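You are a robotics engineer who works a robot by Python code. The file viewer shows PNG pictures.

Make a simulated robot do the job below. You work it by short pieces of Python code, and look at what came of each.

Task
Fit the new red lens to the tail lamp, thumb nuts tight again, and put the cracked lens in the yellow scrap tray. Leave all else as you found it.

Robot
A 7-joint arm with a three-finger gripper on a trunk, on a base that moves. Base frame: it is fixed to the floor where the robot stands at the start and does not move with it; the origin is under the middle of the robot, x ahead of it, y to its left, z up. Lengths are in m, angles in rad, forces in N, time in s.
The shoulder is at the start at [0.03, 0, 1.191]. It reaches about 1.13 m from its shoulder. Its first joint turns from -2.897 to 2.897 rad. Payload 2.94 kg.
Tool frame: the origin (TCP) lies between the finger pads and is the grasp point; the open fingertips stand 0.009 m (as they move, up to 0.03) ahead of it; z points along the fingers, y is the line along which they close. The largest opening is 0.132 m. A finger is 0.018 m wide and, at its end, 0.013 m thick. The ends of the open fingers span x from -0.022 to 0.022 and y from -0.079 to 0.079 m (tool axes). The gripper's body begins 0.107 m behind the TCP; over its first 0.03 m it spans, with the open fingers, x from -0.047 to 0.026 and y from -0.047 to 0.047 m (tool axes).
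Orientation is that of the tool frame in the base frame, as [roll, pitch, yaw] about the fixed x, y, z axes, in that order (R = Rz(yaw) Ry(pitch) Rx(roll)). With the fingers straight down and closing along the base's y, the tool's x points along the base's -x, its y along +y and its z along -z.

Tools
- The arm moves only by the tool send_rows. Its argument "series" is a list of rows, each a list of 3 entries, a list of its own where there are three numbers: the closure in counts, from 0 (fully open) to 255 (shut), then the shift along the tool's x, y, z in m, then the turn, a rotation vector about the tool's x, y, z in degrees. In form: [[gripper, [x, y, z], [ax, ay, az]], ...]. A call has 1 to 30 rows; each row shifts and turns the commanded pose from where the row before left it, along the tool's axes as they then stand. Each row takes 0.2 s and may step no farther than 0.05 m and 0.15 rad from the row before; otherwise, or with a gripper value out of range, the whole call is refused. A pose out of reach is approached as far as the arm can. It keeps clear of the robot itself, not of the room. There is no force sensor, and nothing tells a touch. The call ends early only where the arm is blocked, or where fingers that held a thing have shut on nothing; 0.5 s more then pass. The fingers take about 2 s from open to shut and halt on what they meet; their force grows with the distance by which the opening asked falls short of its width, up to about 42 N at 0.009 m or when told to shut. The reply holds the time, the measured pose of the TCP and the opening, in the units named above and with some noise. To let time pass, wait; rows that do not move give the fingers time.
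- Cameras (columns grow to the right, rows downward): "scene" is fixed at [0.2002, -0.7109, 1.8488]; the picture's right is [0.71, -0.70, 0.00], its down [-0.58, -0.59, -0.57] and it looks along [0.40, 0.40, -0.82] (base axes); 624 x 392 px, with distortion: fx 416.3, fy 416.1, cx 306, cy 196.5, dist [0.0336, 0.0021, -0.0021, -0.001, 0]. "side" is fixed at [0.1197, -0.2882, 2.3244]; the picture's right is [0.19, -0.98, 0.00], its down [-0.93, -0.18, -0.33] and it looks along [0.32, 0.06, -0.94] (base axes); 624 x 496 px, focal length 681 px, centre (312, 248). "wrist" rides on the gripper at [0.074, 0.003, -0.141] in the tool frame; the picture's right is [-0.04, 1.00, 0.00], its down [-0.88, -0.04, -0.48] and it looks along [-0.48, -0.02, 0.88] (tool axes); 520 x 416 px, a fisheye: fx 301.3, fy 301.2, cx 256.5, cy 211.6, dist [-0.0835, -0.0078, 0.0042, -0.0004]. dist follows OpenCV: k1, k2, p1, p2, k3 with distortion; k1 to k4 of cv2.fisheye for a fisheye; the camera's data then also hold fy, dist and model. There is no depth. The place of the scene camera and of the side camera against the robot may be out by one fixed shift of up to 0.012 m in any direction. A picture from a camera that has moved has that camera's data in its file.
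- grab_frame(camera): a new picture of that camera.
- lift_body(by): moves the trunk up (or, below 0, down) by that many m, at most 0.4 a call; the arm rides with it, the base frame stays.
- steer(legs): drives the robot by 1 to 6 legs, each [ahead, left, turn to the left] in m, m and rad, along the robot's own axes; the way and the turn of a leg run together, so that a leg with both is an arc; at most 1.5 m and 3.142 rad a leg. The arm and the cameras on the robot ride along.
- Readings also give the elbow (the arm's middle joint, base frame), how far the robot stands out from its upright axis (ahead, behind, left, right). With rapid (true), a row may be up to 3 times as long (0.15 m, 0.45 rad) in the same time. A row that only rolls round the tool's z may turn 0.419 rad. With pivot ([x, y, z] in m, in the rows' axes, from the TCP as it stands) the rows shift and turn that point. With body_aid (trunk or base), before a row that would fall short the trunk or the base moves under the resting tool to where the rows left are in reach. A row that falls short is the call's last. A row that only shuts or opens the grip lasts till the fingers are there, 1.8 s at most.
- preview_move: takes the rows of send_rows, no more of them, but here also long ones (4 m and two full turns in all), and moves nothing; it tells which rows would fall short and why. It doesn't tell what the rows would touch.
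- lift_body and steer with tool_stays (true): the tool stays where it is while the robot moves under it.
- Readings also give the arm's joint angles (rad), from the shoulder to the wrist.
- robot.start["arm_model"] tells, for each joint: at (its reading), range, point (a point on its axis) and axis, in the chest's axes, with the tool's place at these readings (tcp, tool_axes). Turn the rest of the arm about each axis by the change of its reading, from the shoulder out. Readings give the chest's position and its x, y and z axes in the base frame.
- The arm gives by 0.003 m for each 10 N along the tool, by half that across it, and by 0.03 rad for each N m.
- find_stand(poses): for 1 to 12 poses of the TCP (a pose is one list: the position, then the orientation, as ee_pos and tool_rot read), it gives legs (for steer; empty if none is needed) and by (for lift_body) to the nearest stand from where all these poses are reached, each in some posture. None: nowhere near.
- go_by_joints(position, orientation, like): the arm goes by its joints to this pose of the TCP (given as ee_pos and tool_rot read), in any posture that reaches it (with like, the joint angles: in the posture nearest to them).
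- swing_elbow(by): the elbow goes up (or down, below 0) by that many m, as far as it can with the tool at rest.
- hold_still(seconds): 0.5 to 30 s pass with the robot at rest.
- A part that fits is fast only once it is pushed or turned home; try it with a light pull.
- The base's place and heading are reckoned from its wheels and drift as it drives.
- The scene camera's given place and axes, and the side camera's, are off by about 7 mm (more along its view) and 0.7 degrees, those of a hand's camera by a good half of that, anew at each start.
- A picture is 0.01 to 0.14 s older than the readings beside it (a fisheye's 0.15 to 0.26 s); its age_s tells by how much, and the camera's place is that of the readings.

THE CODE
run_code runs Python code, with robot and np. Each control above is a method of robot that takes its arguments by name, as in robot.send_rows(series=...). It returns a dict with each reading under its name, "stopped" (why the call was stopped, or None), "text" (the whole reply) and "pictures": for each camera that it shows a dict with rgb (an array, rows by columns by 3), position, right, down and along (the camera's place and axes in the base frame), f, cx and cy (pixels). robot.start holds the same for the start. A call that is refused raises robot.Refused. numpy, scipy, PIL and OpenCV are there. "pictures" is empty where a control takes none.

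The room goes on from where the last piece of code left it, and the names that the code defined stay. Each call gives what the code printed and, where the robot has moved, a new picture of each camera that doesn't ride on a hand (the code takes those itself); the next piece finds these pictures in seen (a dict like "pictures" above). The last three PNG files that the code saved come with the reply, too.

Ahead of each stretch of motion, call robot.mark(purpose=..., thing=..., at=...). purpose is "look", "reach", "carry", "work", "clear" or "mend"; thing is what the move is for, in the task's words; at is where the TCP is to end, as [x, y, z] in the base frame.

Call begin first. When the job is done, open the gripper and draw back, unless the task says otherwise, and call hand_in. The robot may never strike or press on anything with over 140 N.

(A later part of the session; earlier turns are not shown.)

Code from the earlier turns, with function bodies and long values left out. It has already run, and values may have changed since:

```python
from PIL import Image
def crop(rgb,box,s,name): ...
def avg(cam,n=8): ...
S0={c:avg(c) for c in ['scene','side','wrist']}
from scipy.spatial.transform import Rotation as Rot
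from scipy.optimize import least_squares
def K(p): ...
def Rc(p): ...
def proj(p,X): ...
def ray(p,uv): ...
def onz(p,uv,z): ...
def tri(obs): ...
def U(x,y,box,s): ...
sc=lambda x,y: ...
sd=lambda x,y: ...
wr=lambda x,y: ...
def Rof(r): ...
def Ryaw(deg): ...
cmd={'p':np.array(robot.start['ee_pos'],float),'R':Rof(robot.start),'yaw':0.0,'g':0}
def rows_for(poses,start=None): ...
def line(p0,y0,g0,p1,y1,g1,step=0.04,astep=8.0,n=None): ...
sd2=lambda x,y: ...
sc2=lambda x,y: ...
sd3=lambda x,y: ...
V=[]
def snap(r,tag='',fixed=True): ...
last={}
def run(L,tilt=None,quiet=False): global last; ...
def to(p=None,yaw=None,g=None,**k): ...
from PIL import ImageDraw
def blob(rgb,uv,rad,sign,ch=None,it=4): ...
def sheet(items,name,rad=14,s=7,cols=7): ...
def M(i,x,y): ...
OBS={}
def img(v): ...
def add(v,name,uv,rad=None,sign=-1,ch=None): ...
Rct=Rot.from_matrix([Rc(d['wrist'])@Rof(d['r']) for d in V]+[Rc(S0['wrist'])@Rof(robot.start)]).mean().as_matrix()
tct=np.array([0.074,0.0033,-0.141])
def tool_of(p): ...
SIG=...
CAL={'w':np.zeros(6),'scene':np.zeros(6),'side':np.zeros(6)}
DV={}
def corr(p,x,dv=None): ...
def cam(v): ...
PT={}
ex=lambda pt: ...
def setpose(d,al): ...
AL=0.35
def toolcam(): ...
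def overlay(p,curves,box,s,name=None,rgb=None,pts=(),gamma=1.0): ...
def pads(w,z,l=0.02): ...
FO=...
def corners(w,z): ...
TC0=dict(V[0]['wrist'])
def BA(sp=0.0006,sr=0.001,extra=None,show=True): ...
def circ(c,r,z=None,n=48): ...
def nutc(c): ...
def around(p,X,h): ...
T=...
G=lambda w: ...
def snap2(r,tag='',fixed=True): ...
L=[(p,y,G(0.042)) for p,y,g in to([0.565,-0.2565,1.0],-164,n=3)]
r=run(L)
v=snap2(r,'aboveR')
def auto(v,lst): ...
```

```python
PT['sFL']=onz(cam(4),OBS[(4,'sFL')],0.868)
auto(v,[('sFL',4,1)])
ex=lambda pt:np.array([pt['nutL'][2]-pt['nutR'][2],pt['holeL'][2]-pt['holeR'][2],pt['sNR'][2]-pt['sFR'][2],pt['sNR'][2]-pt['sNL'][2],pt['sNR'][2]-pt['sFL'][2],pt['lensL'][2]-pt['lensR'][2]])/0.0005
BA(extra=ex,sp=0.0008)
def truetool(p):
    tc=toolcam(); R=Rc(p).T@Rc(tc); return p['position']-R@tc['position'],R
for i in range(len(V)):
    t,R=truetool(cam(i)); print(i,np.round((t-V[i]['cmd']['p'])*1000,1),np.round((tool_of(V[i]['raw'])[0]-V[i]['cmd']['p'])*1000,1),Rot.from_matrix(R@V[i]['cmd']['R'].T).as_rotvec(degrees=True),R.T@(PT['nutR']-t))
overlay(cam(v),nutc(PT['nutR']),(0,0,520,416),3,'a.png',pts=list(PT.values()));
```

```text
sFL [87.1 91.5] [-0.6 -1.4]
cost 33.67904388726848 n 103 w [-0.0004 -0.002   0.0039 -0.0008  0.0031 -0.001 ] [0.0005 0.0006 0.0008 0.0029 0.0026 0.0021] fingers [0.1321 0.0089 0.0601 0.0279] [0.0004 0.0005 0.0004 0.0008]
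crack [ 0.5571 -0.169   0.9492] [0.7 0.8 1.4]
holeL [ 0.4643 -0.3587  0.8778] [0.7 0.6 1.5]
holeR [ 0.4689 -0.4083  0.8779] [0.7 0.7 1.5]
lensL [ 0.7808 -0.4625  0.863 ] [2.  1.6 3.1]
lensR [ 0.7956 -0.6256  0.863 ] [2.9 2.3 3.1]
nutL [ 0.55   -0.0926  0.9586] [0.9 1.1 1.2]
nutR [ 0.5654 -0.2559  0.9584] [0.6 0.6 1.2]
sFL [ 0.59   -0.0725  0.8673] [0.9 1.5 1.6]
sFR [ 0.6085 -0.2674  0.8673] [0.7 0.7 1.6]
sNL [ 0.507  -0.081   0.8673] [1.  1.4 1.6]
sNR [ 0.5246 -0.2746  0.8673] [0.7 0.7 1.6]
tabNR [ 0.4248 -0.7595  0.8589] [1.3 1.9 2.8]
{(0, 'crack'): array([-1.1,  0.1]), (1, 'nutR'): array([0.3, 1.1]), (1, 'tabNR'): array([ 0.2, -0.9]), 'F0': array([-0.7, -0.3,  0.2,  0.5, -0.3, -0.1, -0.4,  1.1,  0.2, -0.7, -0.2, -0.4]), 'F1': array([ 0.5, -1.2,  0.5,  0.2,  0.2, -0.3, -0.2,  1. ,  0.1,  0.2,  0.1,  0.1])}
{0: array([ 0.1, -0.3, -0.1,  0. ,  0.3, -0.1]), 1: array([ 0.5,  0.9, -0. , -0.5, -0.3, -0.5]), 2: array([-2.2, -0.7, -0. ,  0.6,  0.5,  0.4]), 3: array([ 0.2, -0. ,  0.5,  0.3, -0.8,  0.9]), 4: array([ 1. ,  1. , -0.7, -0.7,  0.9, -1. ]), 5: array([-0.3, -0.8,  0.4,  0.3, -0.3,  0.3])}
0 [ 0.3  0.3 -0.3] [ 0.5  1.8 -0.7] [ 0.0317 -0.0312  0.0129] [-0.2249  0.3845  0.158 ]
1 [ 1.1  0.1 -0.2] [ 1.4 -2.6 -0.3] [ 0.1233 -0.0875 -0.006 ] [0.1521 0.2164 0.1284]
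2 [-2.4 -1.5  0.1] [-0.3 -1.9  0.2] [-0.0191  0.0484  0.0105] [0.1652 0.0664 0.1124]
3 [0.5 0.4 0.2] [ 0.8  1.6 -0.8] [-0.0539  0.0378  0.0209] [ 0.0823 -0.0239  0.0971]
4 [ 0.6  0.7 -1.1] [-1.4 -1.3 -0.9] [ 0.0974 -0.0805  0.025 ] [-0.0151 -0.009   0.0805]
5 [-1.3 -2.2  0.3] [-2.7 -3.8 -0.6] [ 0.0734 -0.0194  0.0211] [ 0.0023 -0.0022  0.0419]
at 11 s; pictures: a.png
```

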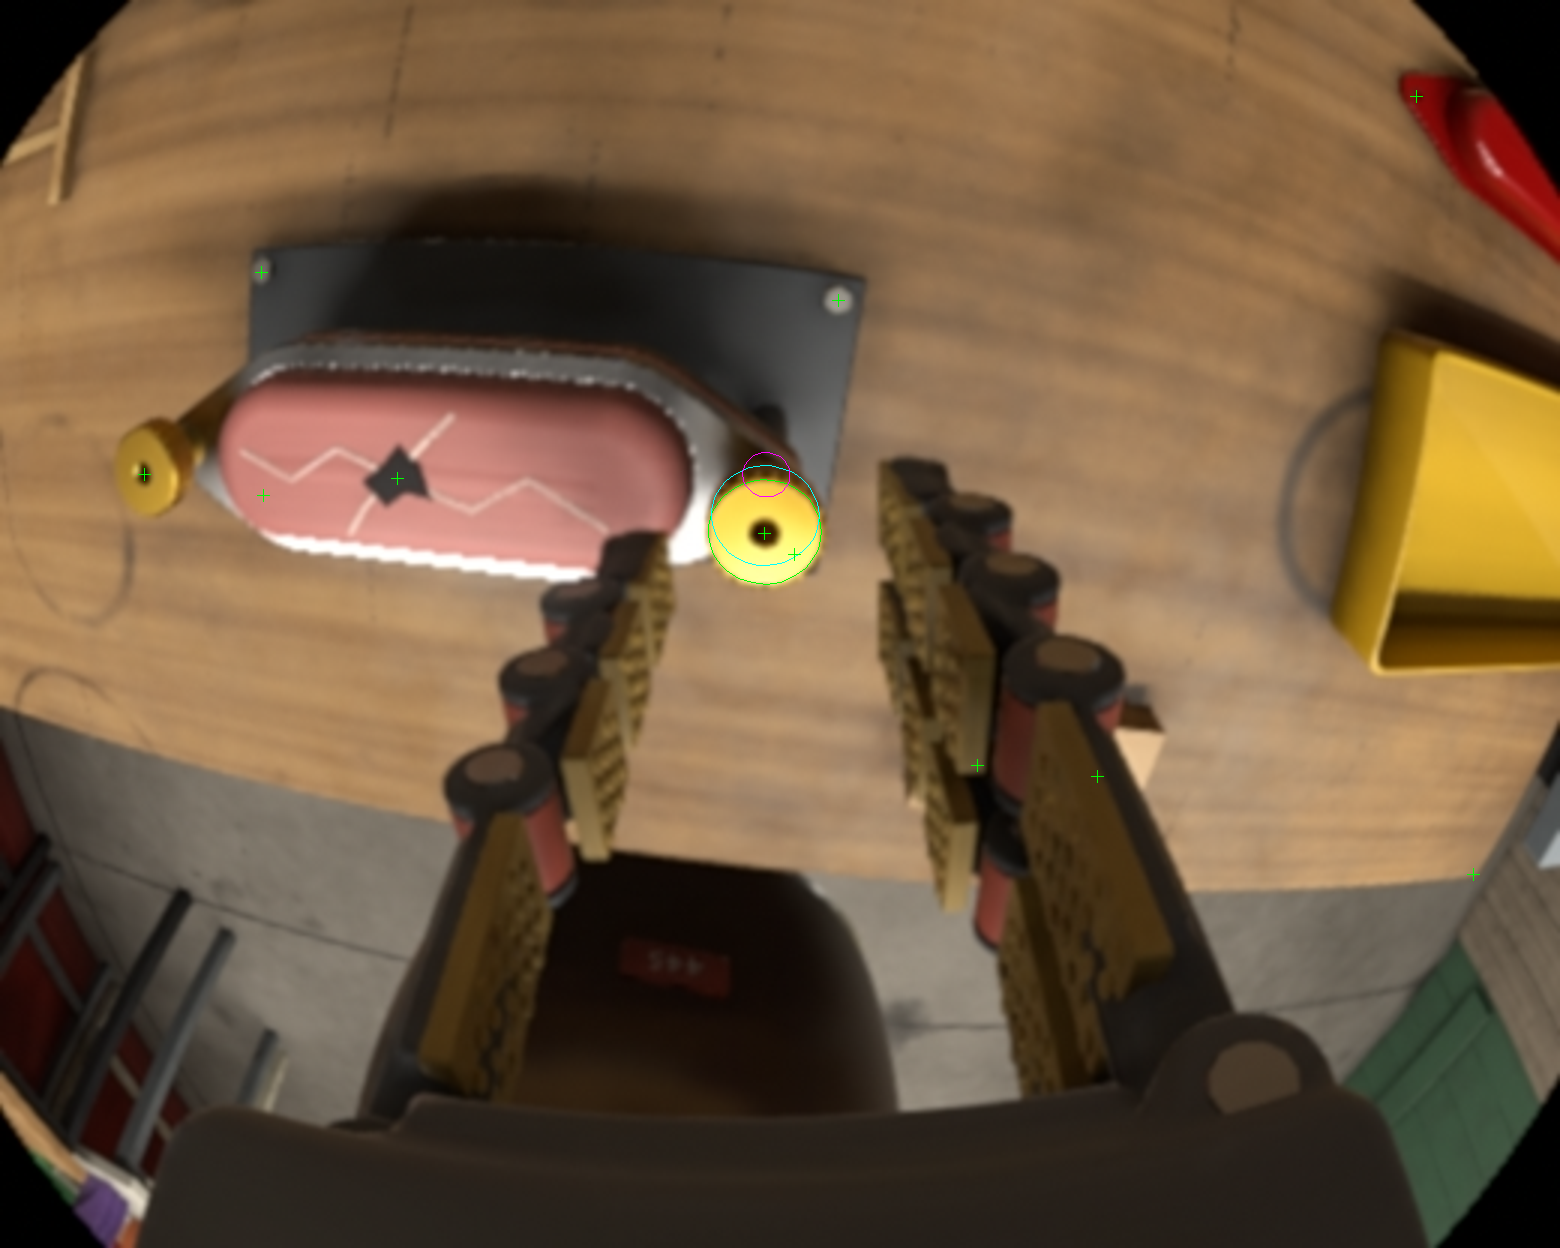

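```python
LM={'sFR':(0.0065,1),'sFL':(0.0065,1),'sNR':(0.0065,1),'sNL':(0.0065,1),'nutL':(0.0045,-1),'nutR':(0.0045,-1),'crack':(0.011,-1),'holeL':(0.011,-1),'holeR':(0.011,-1)}
def loc(v,names,sp=0.002,sr=0.002,keep=False,pr=True):
    DV.pop(v,None); o={}
    for it in range(2):
        p=cam(v)
        for n in names:
            u=proj(p,PT[n])[0]; rad=LM[n][0]*301/np.linalg.norm(PT[n]-p['position'])*0.85
            o[n]=blob(img(v),u,max(rad,3.5),LM[n][1])
        f=lambda x:np.r_[x/np.r_[[sp]*3,[sr]*3],((proj(corr(V[v]['wrist'],CAL['w'],x),[PT[n] for n in names])-[o[n] for n in names])/0.3).ravel()]
        s=least_squares(f,np.zeros(6),x_scale=0.001,loss='soft_l1',f_scale=2); DV[v]=s.x
    if keep:
        for n in names: OBS[(v,n)]=o[n]
    t,R=truetool(cam(v))
    if pr: print('view',v,'tcp',t,'vs cmd',np.round((t-V[v]['cmd']['p'])*1000,1),'rot',np.round(Rot.from_matrix(R@V[v]['cmd']['R'].T).as_rotvec(degrees=True),2),'res',np.round(s.fun[6:]*0.3,1))
    return t,R
v=snap2(last,'again',False); loc(v,['sFR','sFL','nutL','nutR','crack'])
r=run(to([0.5660,-0.2550,0.981],n=3)); v=snap2(r,'atR')
t,R=loc(v,['sFR','sFL','nutL','nutR','crack']); print(R.T@(PT['nutR']-t))
overlay(cam(v),nutc(PT['nutR']),(130,80,390,288),5,'a.png',pts=list(PT.values()));
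```

```text
view 6 tcp [ 0.5637 -0.2586  1.0002] vs cmd [-1.3 -2.1  0.2] rot [ 0.01 -0.02  0.03] res [-0.  -0.1  0.7  0.  -0.2  0.1  0.1 -0.  -0.2  0. ]
t 11.9 pos [0.5645, -0.2557, 0.9807] err mm [-1.5 -0.7 -0.3] rot err [0.02 0.25 0.21] w 0.0416 q [-0.051, 0.099, 0.607, 1.789, 0.003, 0.644, 2.899] stopped None
view 7 tcp [ 0.5662 -0.2563  0.9836] vs cmd [ 0.2 -1.3  2.6] rot [-0.07 -0.   -0.08] res [-0.1  0.   1.4 -0.2 -0.3 -0.   0.1  0.  -0.2  0.2]
[-0.0007 -0.0007  0.0252]
at 12 s; pictures: scene, side, a.png
```

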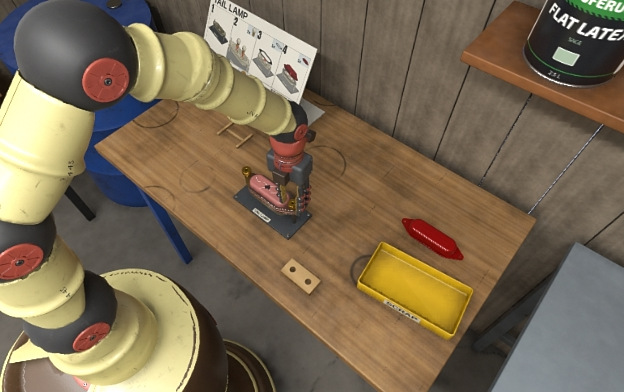

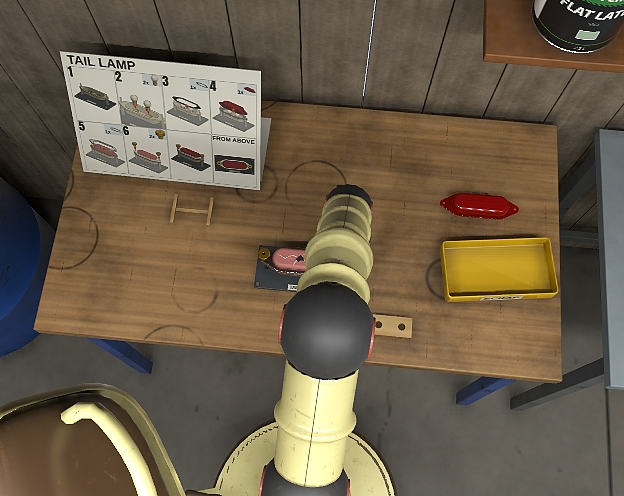

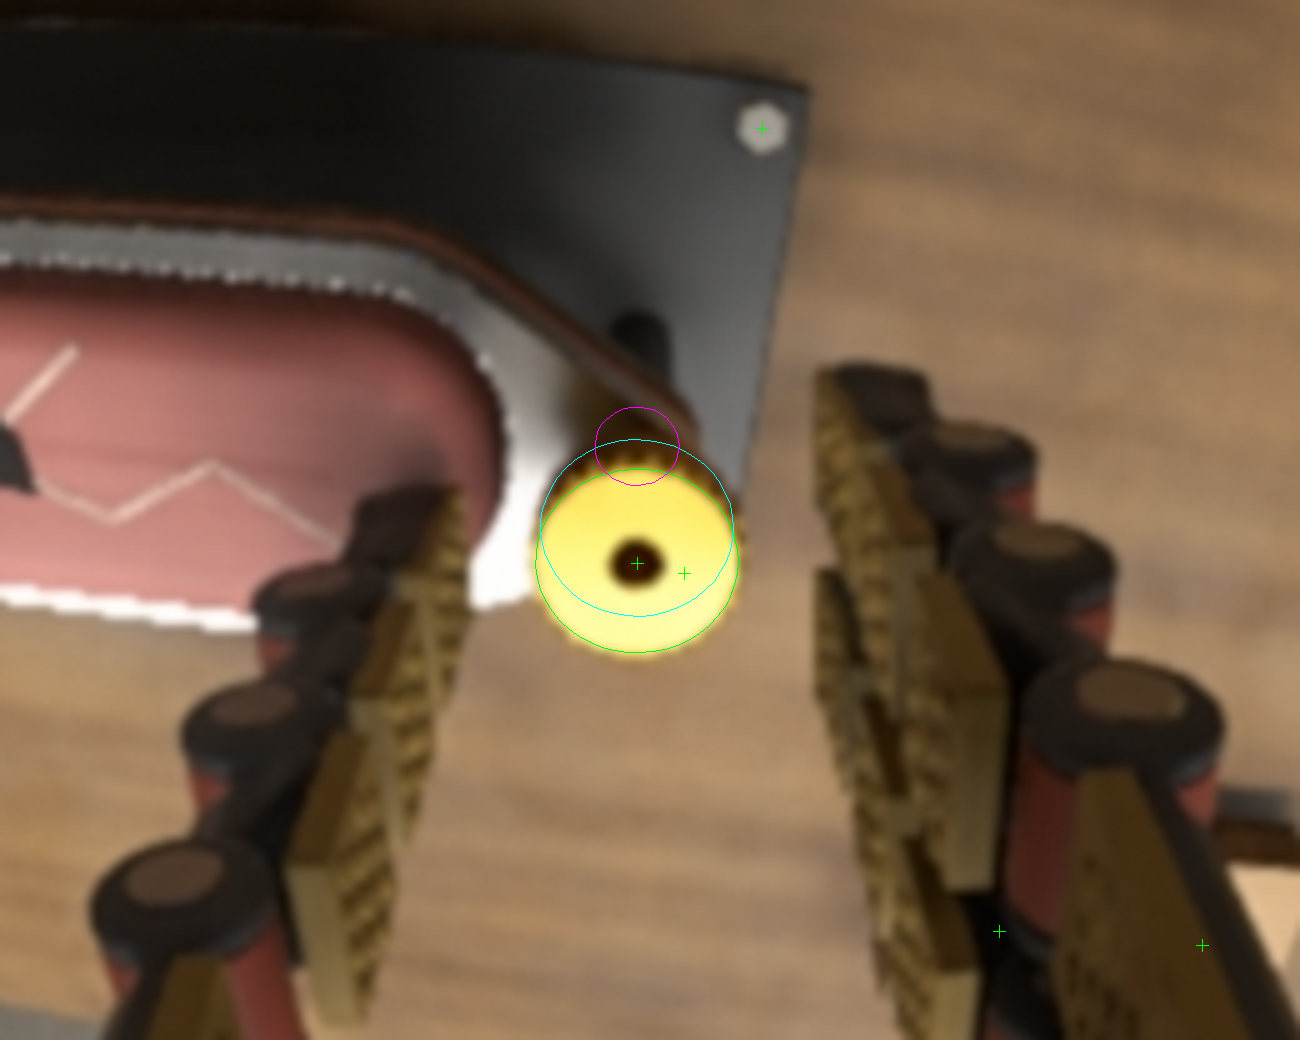

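```python
print(tool_of(V[-1]['raw'])[0],V[-1]['wrist']['age_s'])
v=snap2(last,'again',False); t,R=loc(v,['sFR','nutL','nutR','crack']); print(R.T@(PT['nutR']-t),tool_of(V[-1]['raw'])[0])
r=robot.hold_still(seconds=0.5); print(r['ee_pos'],r['t'])
v=snap2(r,'again',False); t,R=loc(v,['sFR','nutL','nutR','crack']); print(R.T@(PT['nutR']-t),tool_of(V[-1]['raw'])[0])
```

```text
[ 0.5647 -0.2557  0.982 ] 0.208
view 8 tcp [ 0.5663 -0.2564  0.9838] vs cmd [ 0.3 -1.4  2.8] rot [ 0.01  0.03 -0.05] res [ 0.   0.1 -0.  -0.2  0.   0.  -0.1  0.1]
[-0.0007 -0.0007  0.0254] [ 0.5647 -0.2557  0.982 ]
[0.5646, -0.2557, 0.9808] 12.4
view 9 tcp [ 0.566  -0.2559  0.9822] vs cmd [ 0.  -0.9  1.2] rot [ 0.03  0.02 -0.04] res [-0.   0.1 -0.  -0.3  0.1  0.  -0.   0.1]
[-0.0006 -0.0002  0.0238] [ 0.5648 -0.2557  0.9821]
at 12 s; pictures: scene, side
```

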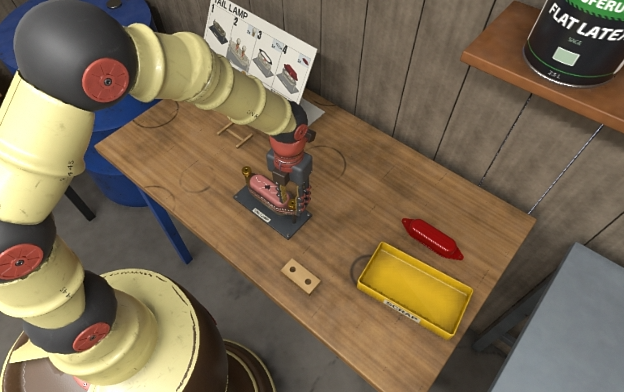

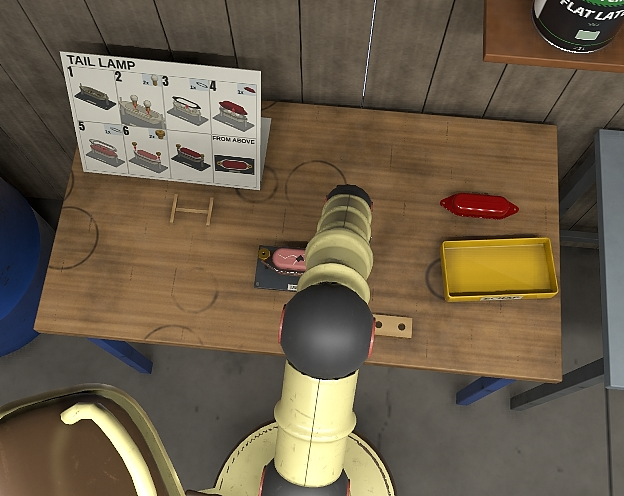

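```python
def look(tag='',fixed=False):
    r=robot.hold_still(seconds=0.5); return snap2(r,tag,fixed)
def grip(g): return run([(cmd['p'].copy(),cmd['yaw'],g)])
def show(v,box=(130,80,390,288),s=4,name=None,curves=(),pts=(),gamma=1.0): return overlay(cam(v),curves,box,s,name,pts=pts,gamma=gamma)
def rows_for(poses,start=None):
    p,R=(cmd['p'],cmd['R']) if start is None else start
    rows=[]
    for (q,Q,g) in poses:
        rows.append([int(round(g)),[round(float(x),7)+0.0 for x in R.T@(q-p)],[round(float(x),6)+0.0 for x in Rot.from_matrix(R.T@Q).as_rotvec(degrees=True)]]); p,R=q,Q
    return rows
run(to([0.5657,-0.2550,0.980],n=1)+[(np.array([0.5657,-0.2550,0.980]),-164,255)])
v=snap2(last,'gripR',False); t,R=loc(v,['sFR','nutL','nutR','crack']); print(R.T@(PT['nutR']-t))
show(v,name='a.png',s=5)
print(last['text'])
```

```text
t 13.7 pos [0.5645, -0.2561, 0.9797] err mm [-1.2 -1.1 -0.3] rot err [0.01 0.3  0.21] w 0.0234 q [-0.051, 0.103, 0.607, 1.785, 0.003, 0.646, 2.899] stopped None
view 10 tcp [ 0.5663 -0.2553  0.9811] vs cmd [ 0.6 -0.3  1.1] rot [-0.    0.07 -0.02] res [ 0.   0.1 -0.  -0.2  0.   0.1 -0.  -0. ]
[-0.001   0.0003  0.0227]
t: 13.7
ee_pos: [0.5645, -0.2561, 0.9797]
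tool_rot: [-3.14, 0.005, 0.283]
width: 0.0234
joint angles: [-0.051, 0.103, 0.607, 1.785, 0.003, 0.646, 2.899]
elbow: [0.2766, -0.2668, 1.5579]
joints allow a turn about the tool's z of: [0.0, -5.76]
trunk travel left (down, up): [-0.255, 0.285]
robot x, y, heading: [0.051, -0.2787, -0.011]
stands out: [0.61, 0.273, 0.27, 0.27]
chest position: [0.0533, -0.2757, 1.1898]
chest axes: [[1.0, -0.0089, -0.004], [0.0089, 1.0, -0.0015], [0.004, 0.0015, 1.0]]
at 14 s; pictures: scene, side, a.png
```

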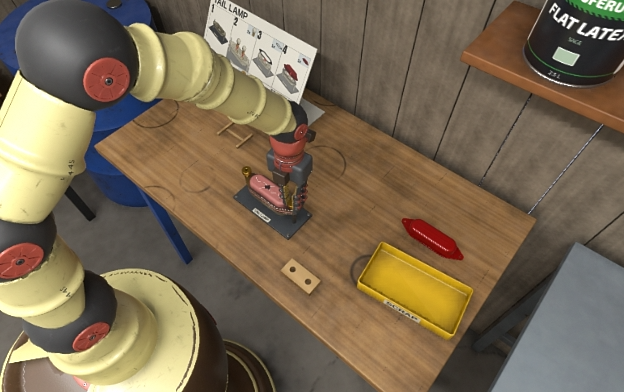

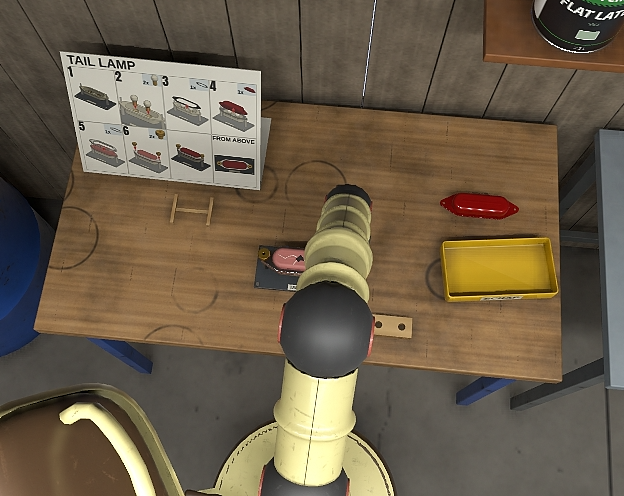

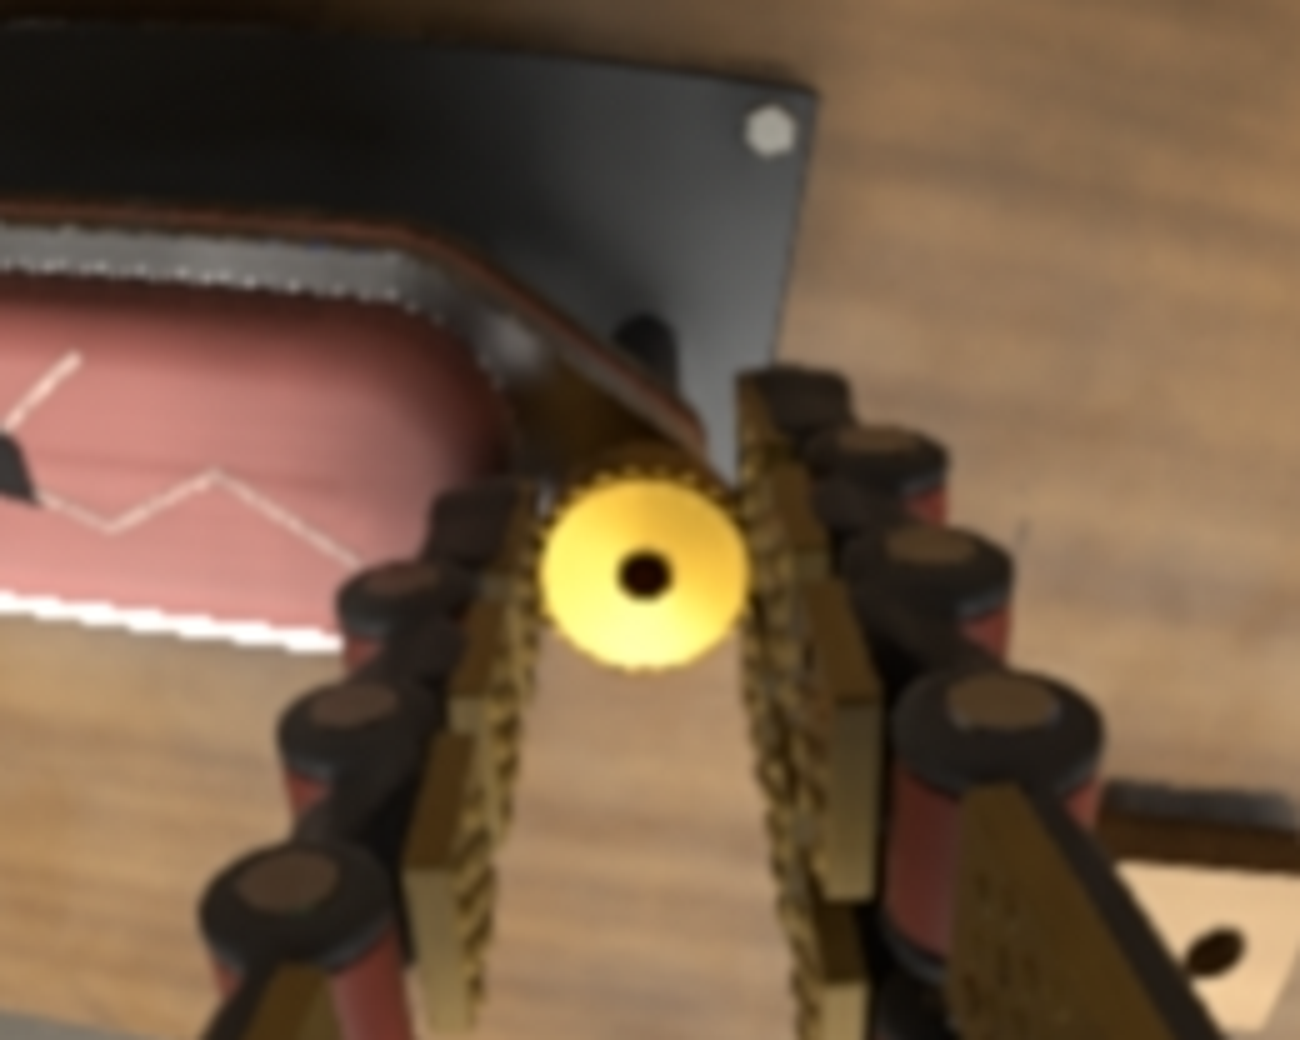

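```python
robot.mark(purpose='work',thing='right thumb nut',at=[0.5657,-0.255,0.982])
add(10,'nutR0',proj(cam(10),PT['nutR'])[0],7,-1); NUV=OBS.pop((10,'nutR0')); print(NUV)
T=[]
p=cmd['p']+[0,0,0.0005]
run(line(cmd['p'],-164,255,p,-156,255,n=1)+line(p,-156,255,p,-82,255,n=5)); v=look('turn1'); T.append(show(v,(0,0,520,416),2,pts=list(PT.values()))); print(blob(img(v),NUV,7,-1))
p=cmd['p']+[0,0,0.0005]
run(line(cmd['p'],-82,255,p,-74,255,n=1)+line(p,-74,255,p,0,255,n=4)); v=look('turn2'); T.append(show(v,(0,0,520,416),2,pts=list(PT.values()))); print(blob(img(v),NUV,7,-1))
Image.fromarray(np.vstack(T)).save('a.png')
Image.fromarray(np.hstack([show(i,(219,145,299,235),6) for i in (10,11,12)])).save('b.png')
```

```text
[258.6414 194.4312]
t 15.3 pos [0.5647, -0.2549, 0.98] err mm [-1.   0.1 -0.5] rot err [-0.02  0.15 -0.02] w 0.0234 q [-0.052, 0.101, 0.609, 1.784, 0.0, 0.646, 1.473] stopped None
[258.0701 193.9913]
t 17.1 pos [0.5652, -0.255, 0.9802] err mm [-0.5  0.  -0.8] rot err [-0.09 -0.17  0.26] w 0.0234 q [-0.054, 0.096, 0.611, 1.789, -0.002, 0.641, 0.042] stopped None
[258.2209 193.7104]
at 18 s; pictures: scene, side, a.png, b.png
```

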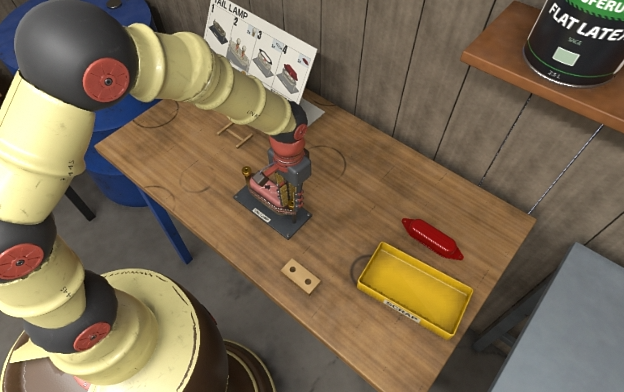

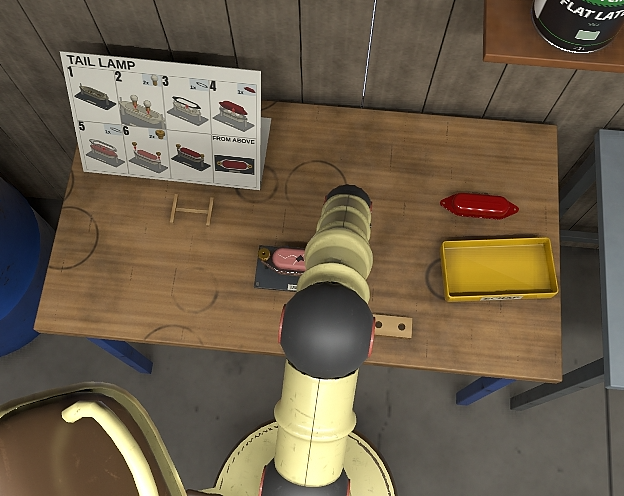

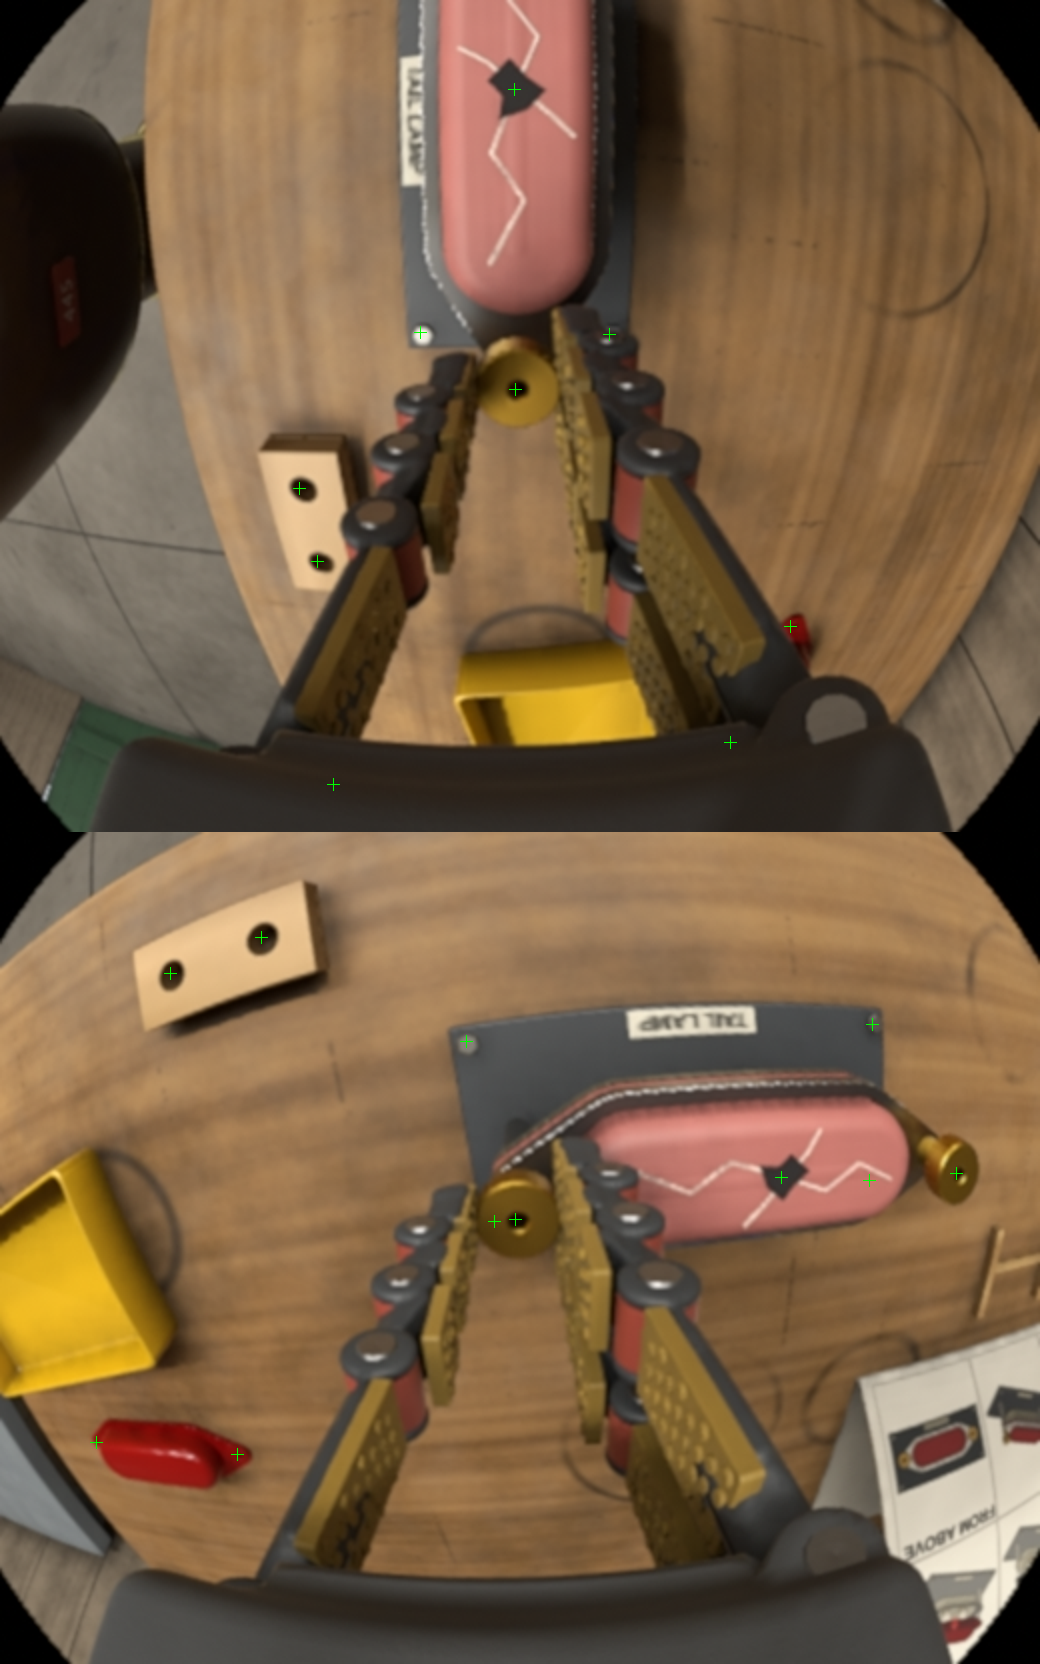

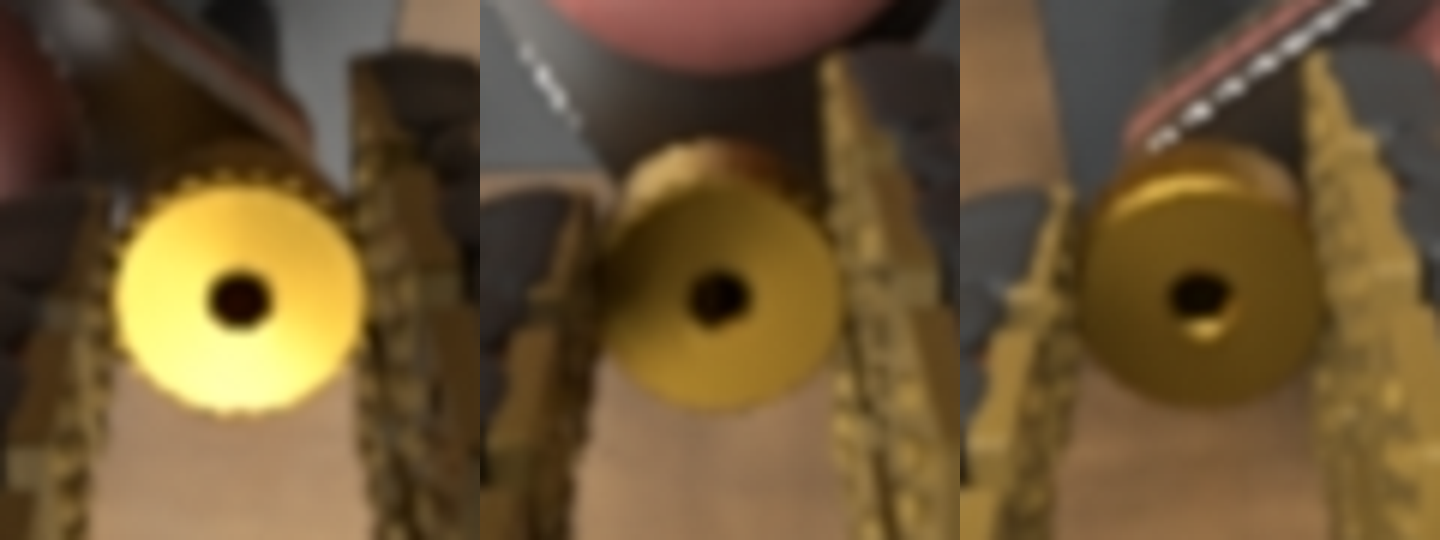

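```python
T=[]
p=cmd['p']+[0,0,0.0007]
run(line(cmd['p'],0,255,p,8,255,n=1)+line(p,8,255,p,90,255,n=4)); v=look('turn3'); T.append(show(v,(0,0,520,416),2,pts=list(PT.values()))); print(blob(img(v),NUV,7,-1))
p=cmd['p']+[0,0,0.0008]
run(line(cmd['p'],90,255,p,98,255,n=1)+line(p,98,255,p,164,255,n=3)); v=look('turn4'); T.append(show(v,(0,0,520,416),2,pts=list(PT.values()))); print(blob(img(v),NUV,7,-1))
Image.fromarray(np.vstack(T)).save('a.png')
loc(11,['sNR','crack','holeL','holeR']);loc(12,['sNR','crack','holeL','holeR']);loc(14,['sFR','crack','nutL'])
Image.fromarray(np.hstack([show(i,(219,145,299,235),6) for i in (10,13,14)])).save('b.png')
```

```text
t 19.0 pos [0.5648, -0.2552, 0.9805] err mm [-0.9 -0.2 -1.2] rot err [ 0.17 -0.03  0.22] w 0.0234 q [-0.052, 0.094, 0.613, 1.789, 0.005, 0.639, -1.534] stopped None
[259.0023 193.8422]
t 20.7 pos [0.5644, -0.2549, 0.9807] err mm [-1.3  0.1 -1.8] rot err [0.1  0.03 0.19] w 0.0234 q [-0.052, 0.096, 0.613, 1.784, 0.005, 0.646, -2.826] stopped None
[258.7207 194.6263]
view 11 tcp [ 0.5653 -0.2551  0.9807] vs cmd [-0.4 -0.1  0.2] rot [ 0.03  0.22 -0.37] res [ 0.1 -1.   0.2  0.3 -0.3  0.2 -0.2  0.1]
view 12 tcp [ 0.5648 -0.2564  0.9816] vs cmd [-0.9 -1.4  0.6] rot [ 0.01  0.11 -0.11] res [ 0.6 -0.5 -0.3  0.4 -0.1  0.  -0.1 -0.1]
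view 14 tcp [ 0.5667 -0.2559  0.9822] vs cmd [ 1.  -0.9 -0.3] rot [-0.02  0.04 -0.11] res [ 0.1  0.1 -0.   0.2 -0.1 -0.3]
at 21 s; pictures: scene, side, a.png, b.png
```

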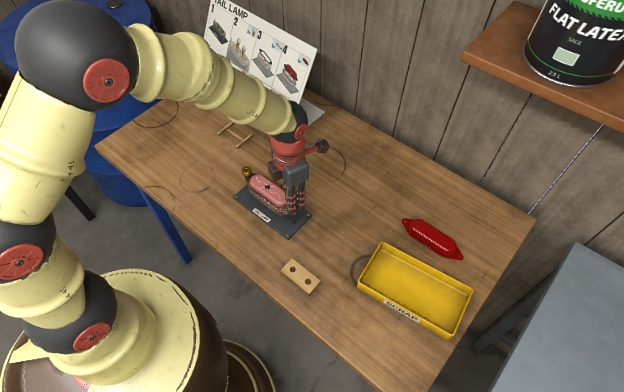

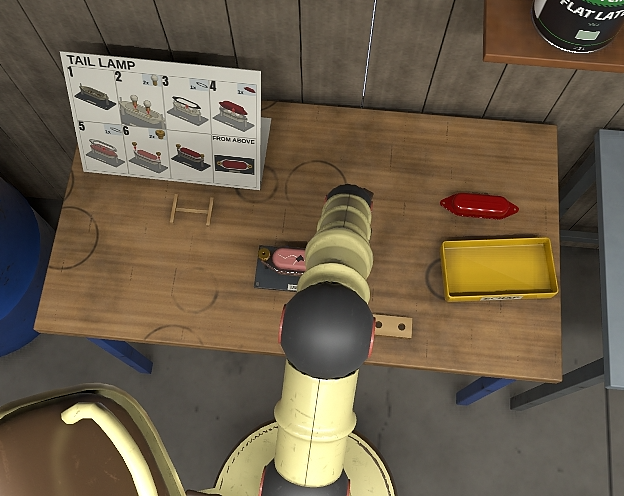

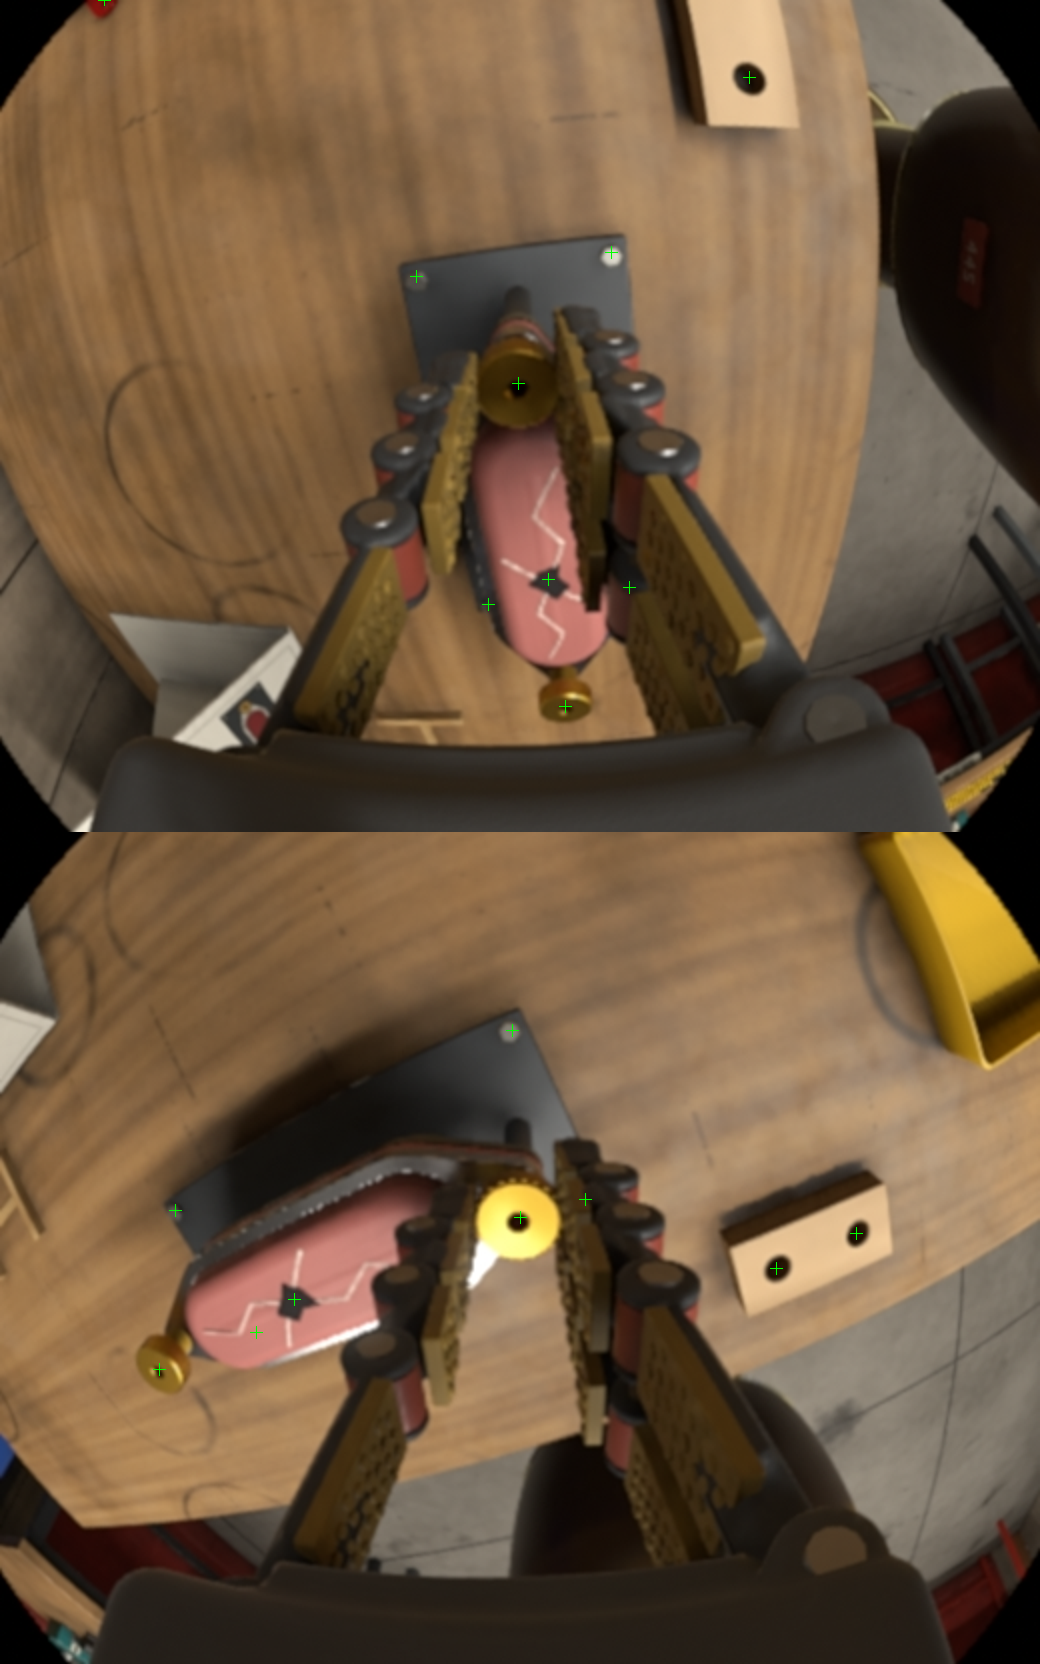

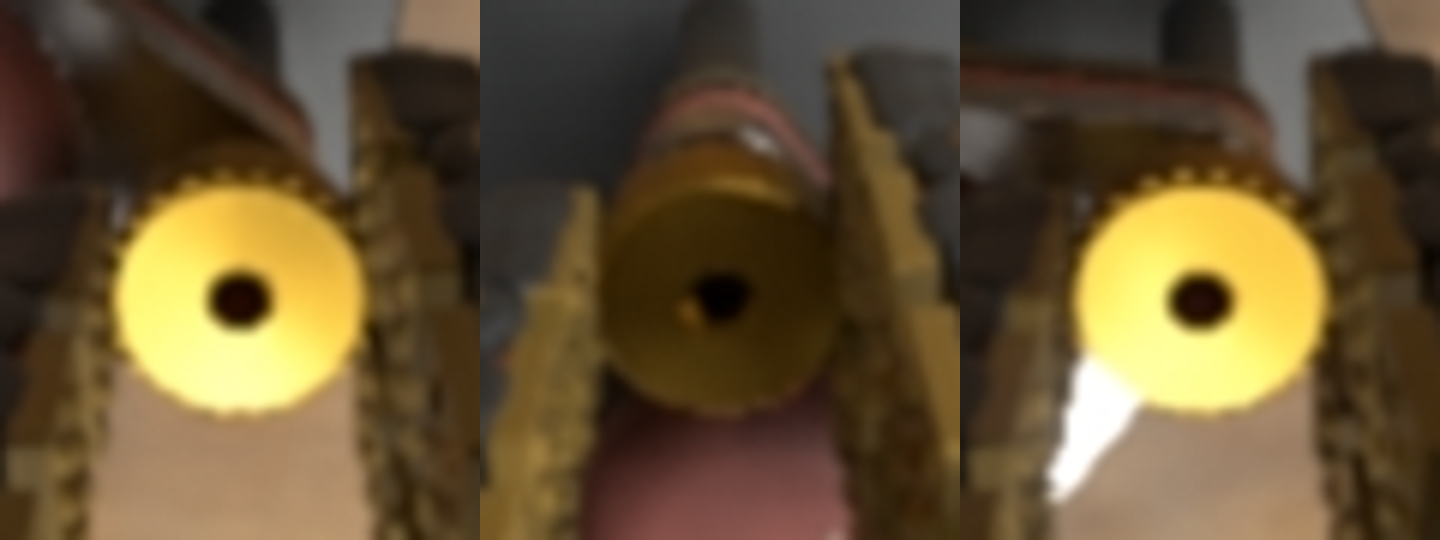

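```python
def regrip(z,yaw,w=0.034):
    g=G(w); p=cmd['p'].copy(); p[2]=z; y=cmd['yaw']; s=np.sign(yaw-y)
    L=[(cmd['p'].copy(),y,g),(p,y+8*s,g)]+line(p,y+8*s,g,p,yaw,g,astep=23.5)+[(p,yaw,255)]
    return run(L)
def stroke(yaw,dz,astep=22):
    p=cmd['p']+[0,0,dz]; y=cmd['yaw']; s=np.sign(yaw-y); g=cmd['g']
    return run(([(p,y+8*s,g)]+line(p,y+8*s,g,p,yaw,g,astep=astep)) if dz else line(p,y,g,p,yaw,g,astep=astep))
regrip(0.9807,-163); v=snap2(last,'g2',False); print(blob(img(v),NUV,7,-1)); loc(v,['sFR','crack','nutL'])
stroke(0,0.0015); stroke(164,0.0015); v=look('s2'); print(blob(img(v),NUV,7,-1)); loc(v,['sFR','crack','nutL'])
Image.fromarray(np.hstack([show(i,(219,135,299,235),6) for i in (14,15,16)])).save('b.png')
```

```text
t 26.6 pos [0.564, -0.2546, 0.9814] err mm [-1.7  0.4  0.7] rot err [-0.06  0.1  -0.1 ] w 0.0234 q [-0.054, 0.098, 0.613, 1.784, 0.0, 0.646, 2.89] stopped None
[258.8622 194.7395]
view 15 tcp [ 0.5665 -0.2551  0.9816] vs cmd [ 0.8 -0.1  0.9] rot [-0.09  0.05 -0.24] res [ 0.   0.2 -0.   0.1 -0.1 -0.4]
t 28.9 pos [0.5652, -0.2563, 0.982] err mm [-0.5 -1.3 -0.2] rot err [ 0.03 -0.17  0.26] w 0.0234 q [-0.052, 0.093, 0.614, 1.785, 0.0, 0.641, 0.04] stopped None
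t 31.3 pos [0.5658, -0.2555, 0.9818] err mm [ 0.1 -0.5 -1.9] rot err [0.13 0.14 0.13] w 0.0234 q [-0.051, 0.096, 0.614, 1.78, 0.005, 0.651, -2.829] stopped None
[258.751  194.9651]
view 16 tcp [ 0.5666 -0.2559  0.9827] vs cmd [ 0.9 -0.9 -1. ] rot [-0.04  0.06 -0.04] res [ 0.2  0.1 -0.1  0.  -0.1 -0.2]
at 32 s; pictures: scene, side, b.png
```

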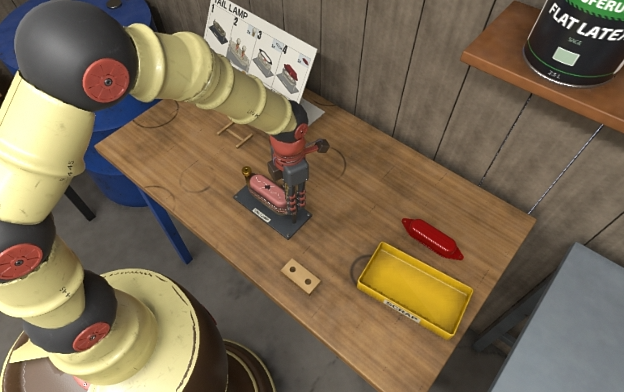

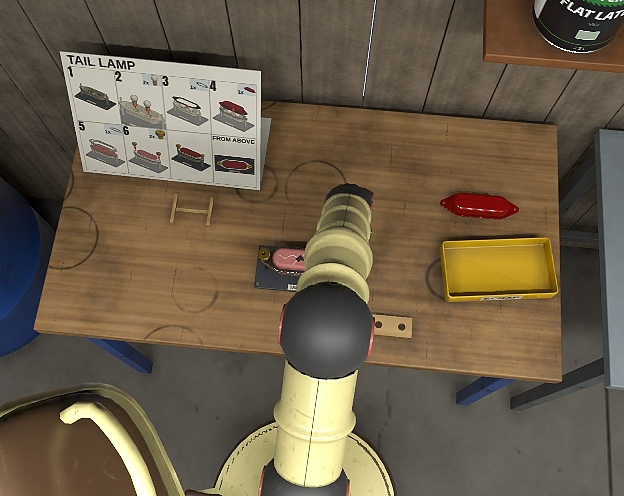

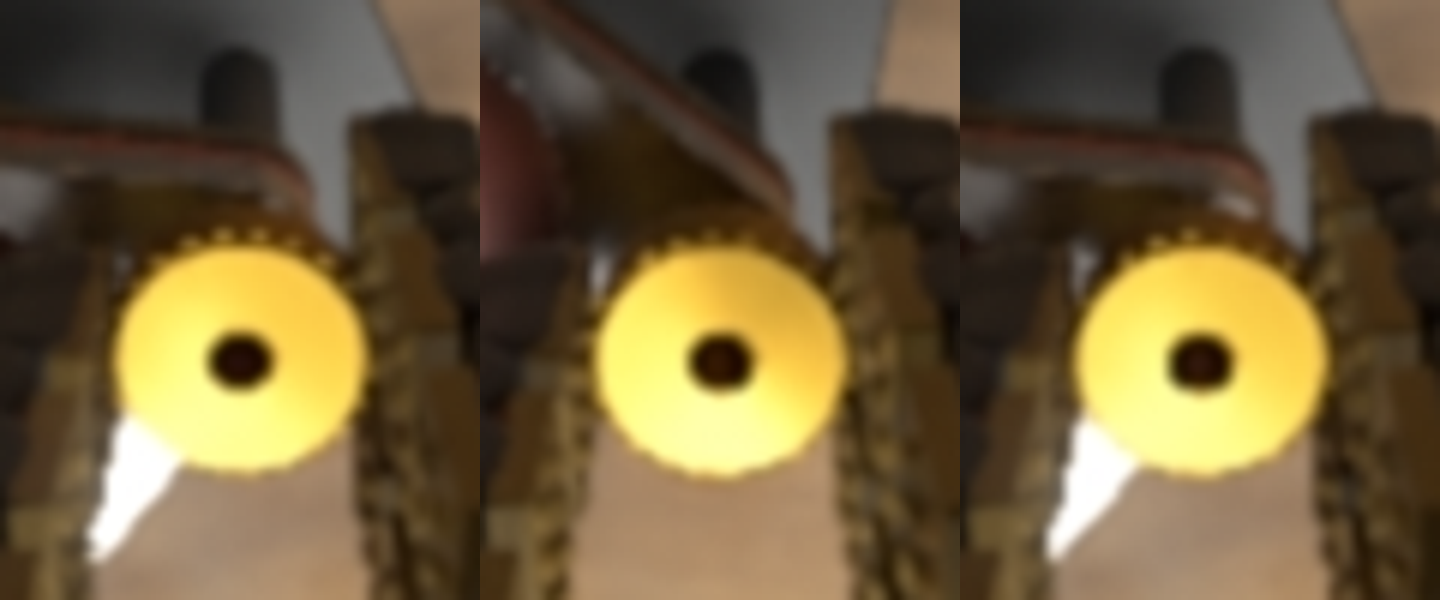

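```python
regrip(0.9815,-163); v=snap2(last,'g3',False); print(blob(img(v),NUV,7,-1)); loc(v,['sFR','crack','nutL'])
stroke(164,0.003); v=look('s3'); print(blob(img(v),NUV,7,-1)); loc(v,['sFR','crack','nutL'])
Image.fromarray(np.hstack([show(i,(219,135,299,235),6) for i in (v-2,v-1,v)])).save('b.png')
```

```text
t 36.7 pos [0.5657, -0.2555, 0.9818] err mm [ 0.  -0.5  0.3] rot err [ 0.   -0.12 -0.16] w 0.0238 q [-0.052, 0.091, 0.62, 1.78, 0.003, 0.648, 2.889] stopped None
[258.7953 195.3202]
view 17 tcp [ 0.5669 -0.2551  0.9824] vs cmd [ 1.2 -0.1  0.9] rot [-0.06 -0.   -0.26] res [ 0.1  0.2 -0.   0.1 -0.1 -0.3]
t 40.4 pos [0.5651, -0.2552, 0.9825] err mm [-0.6 -0.2 -2. ] rot err [ 0.   -0.12  0.36] w 0.0236 q [-0.051, 0.089, 0.62, 1.78, 0.005, 0.648, -2.831] stopped None
[258.7463 195.4248]
view 18 tcp [ 0.567  -0.2561  0.9835] vs cmd [ 1.3 -1.1 -1. ] rot [-0.04 -0.02  0.15] res [ 0.  -0.1 -0.   0.1  0.  -0.1]
at 41 s; pictures: scene, side, b.png
```

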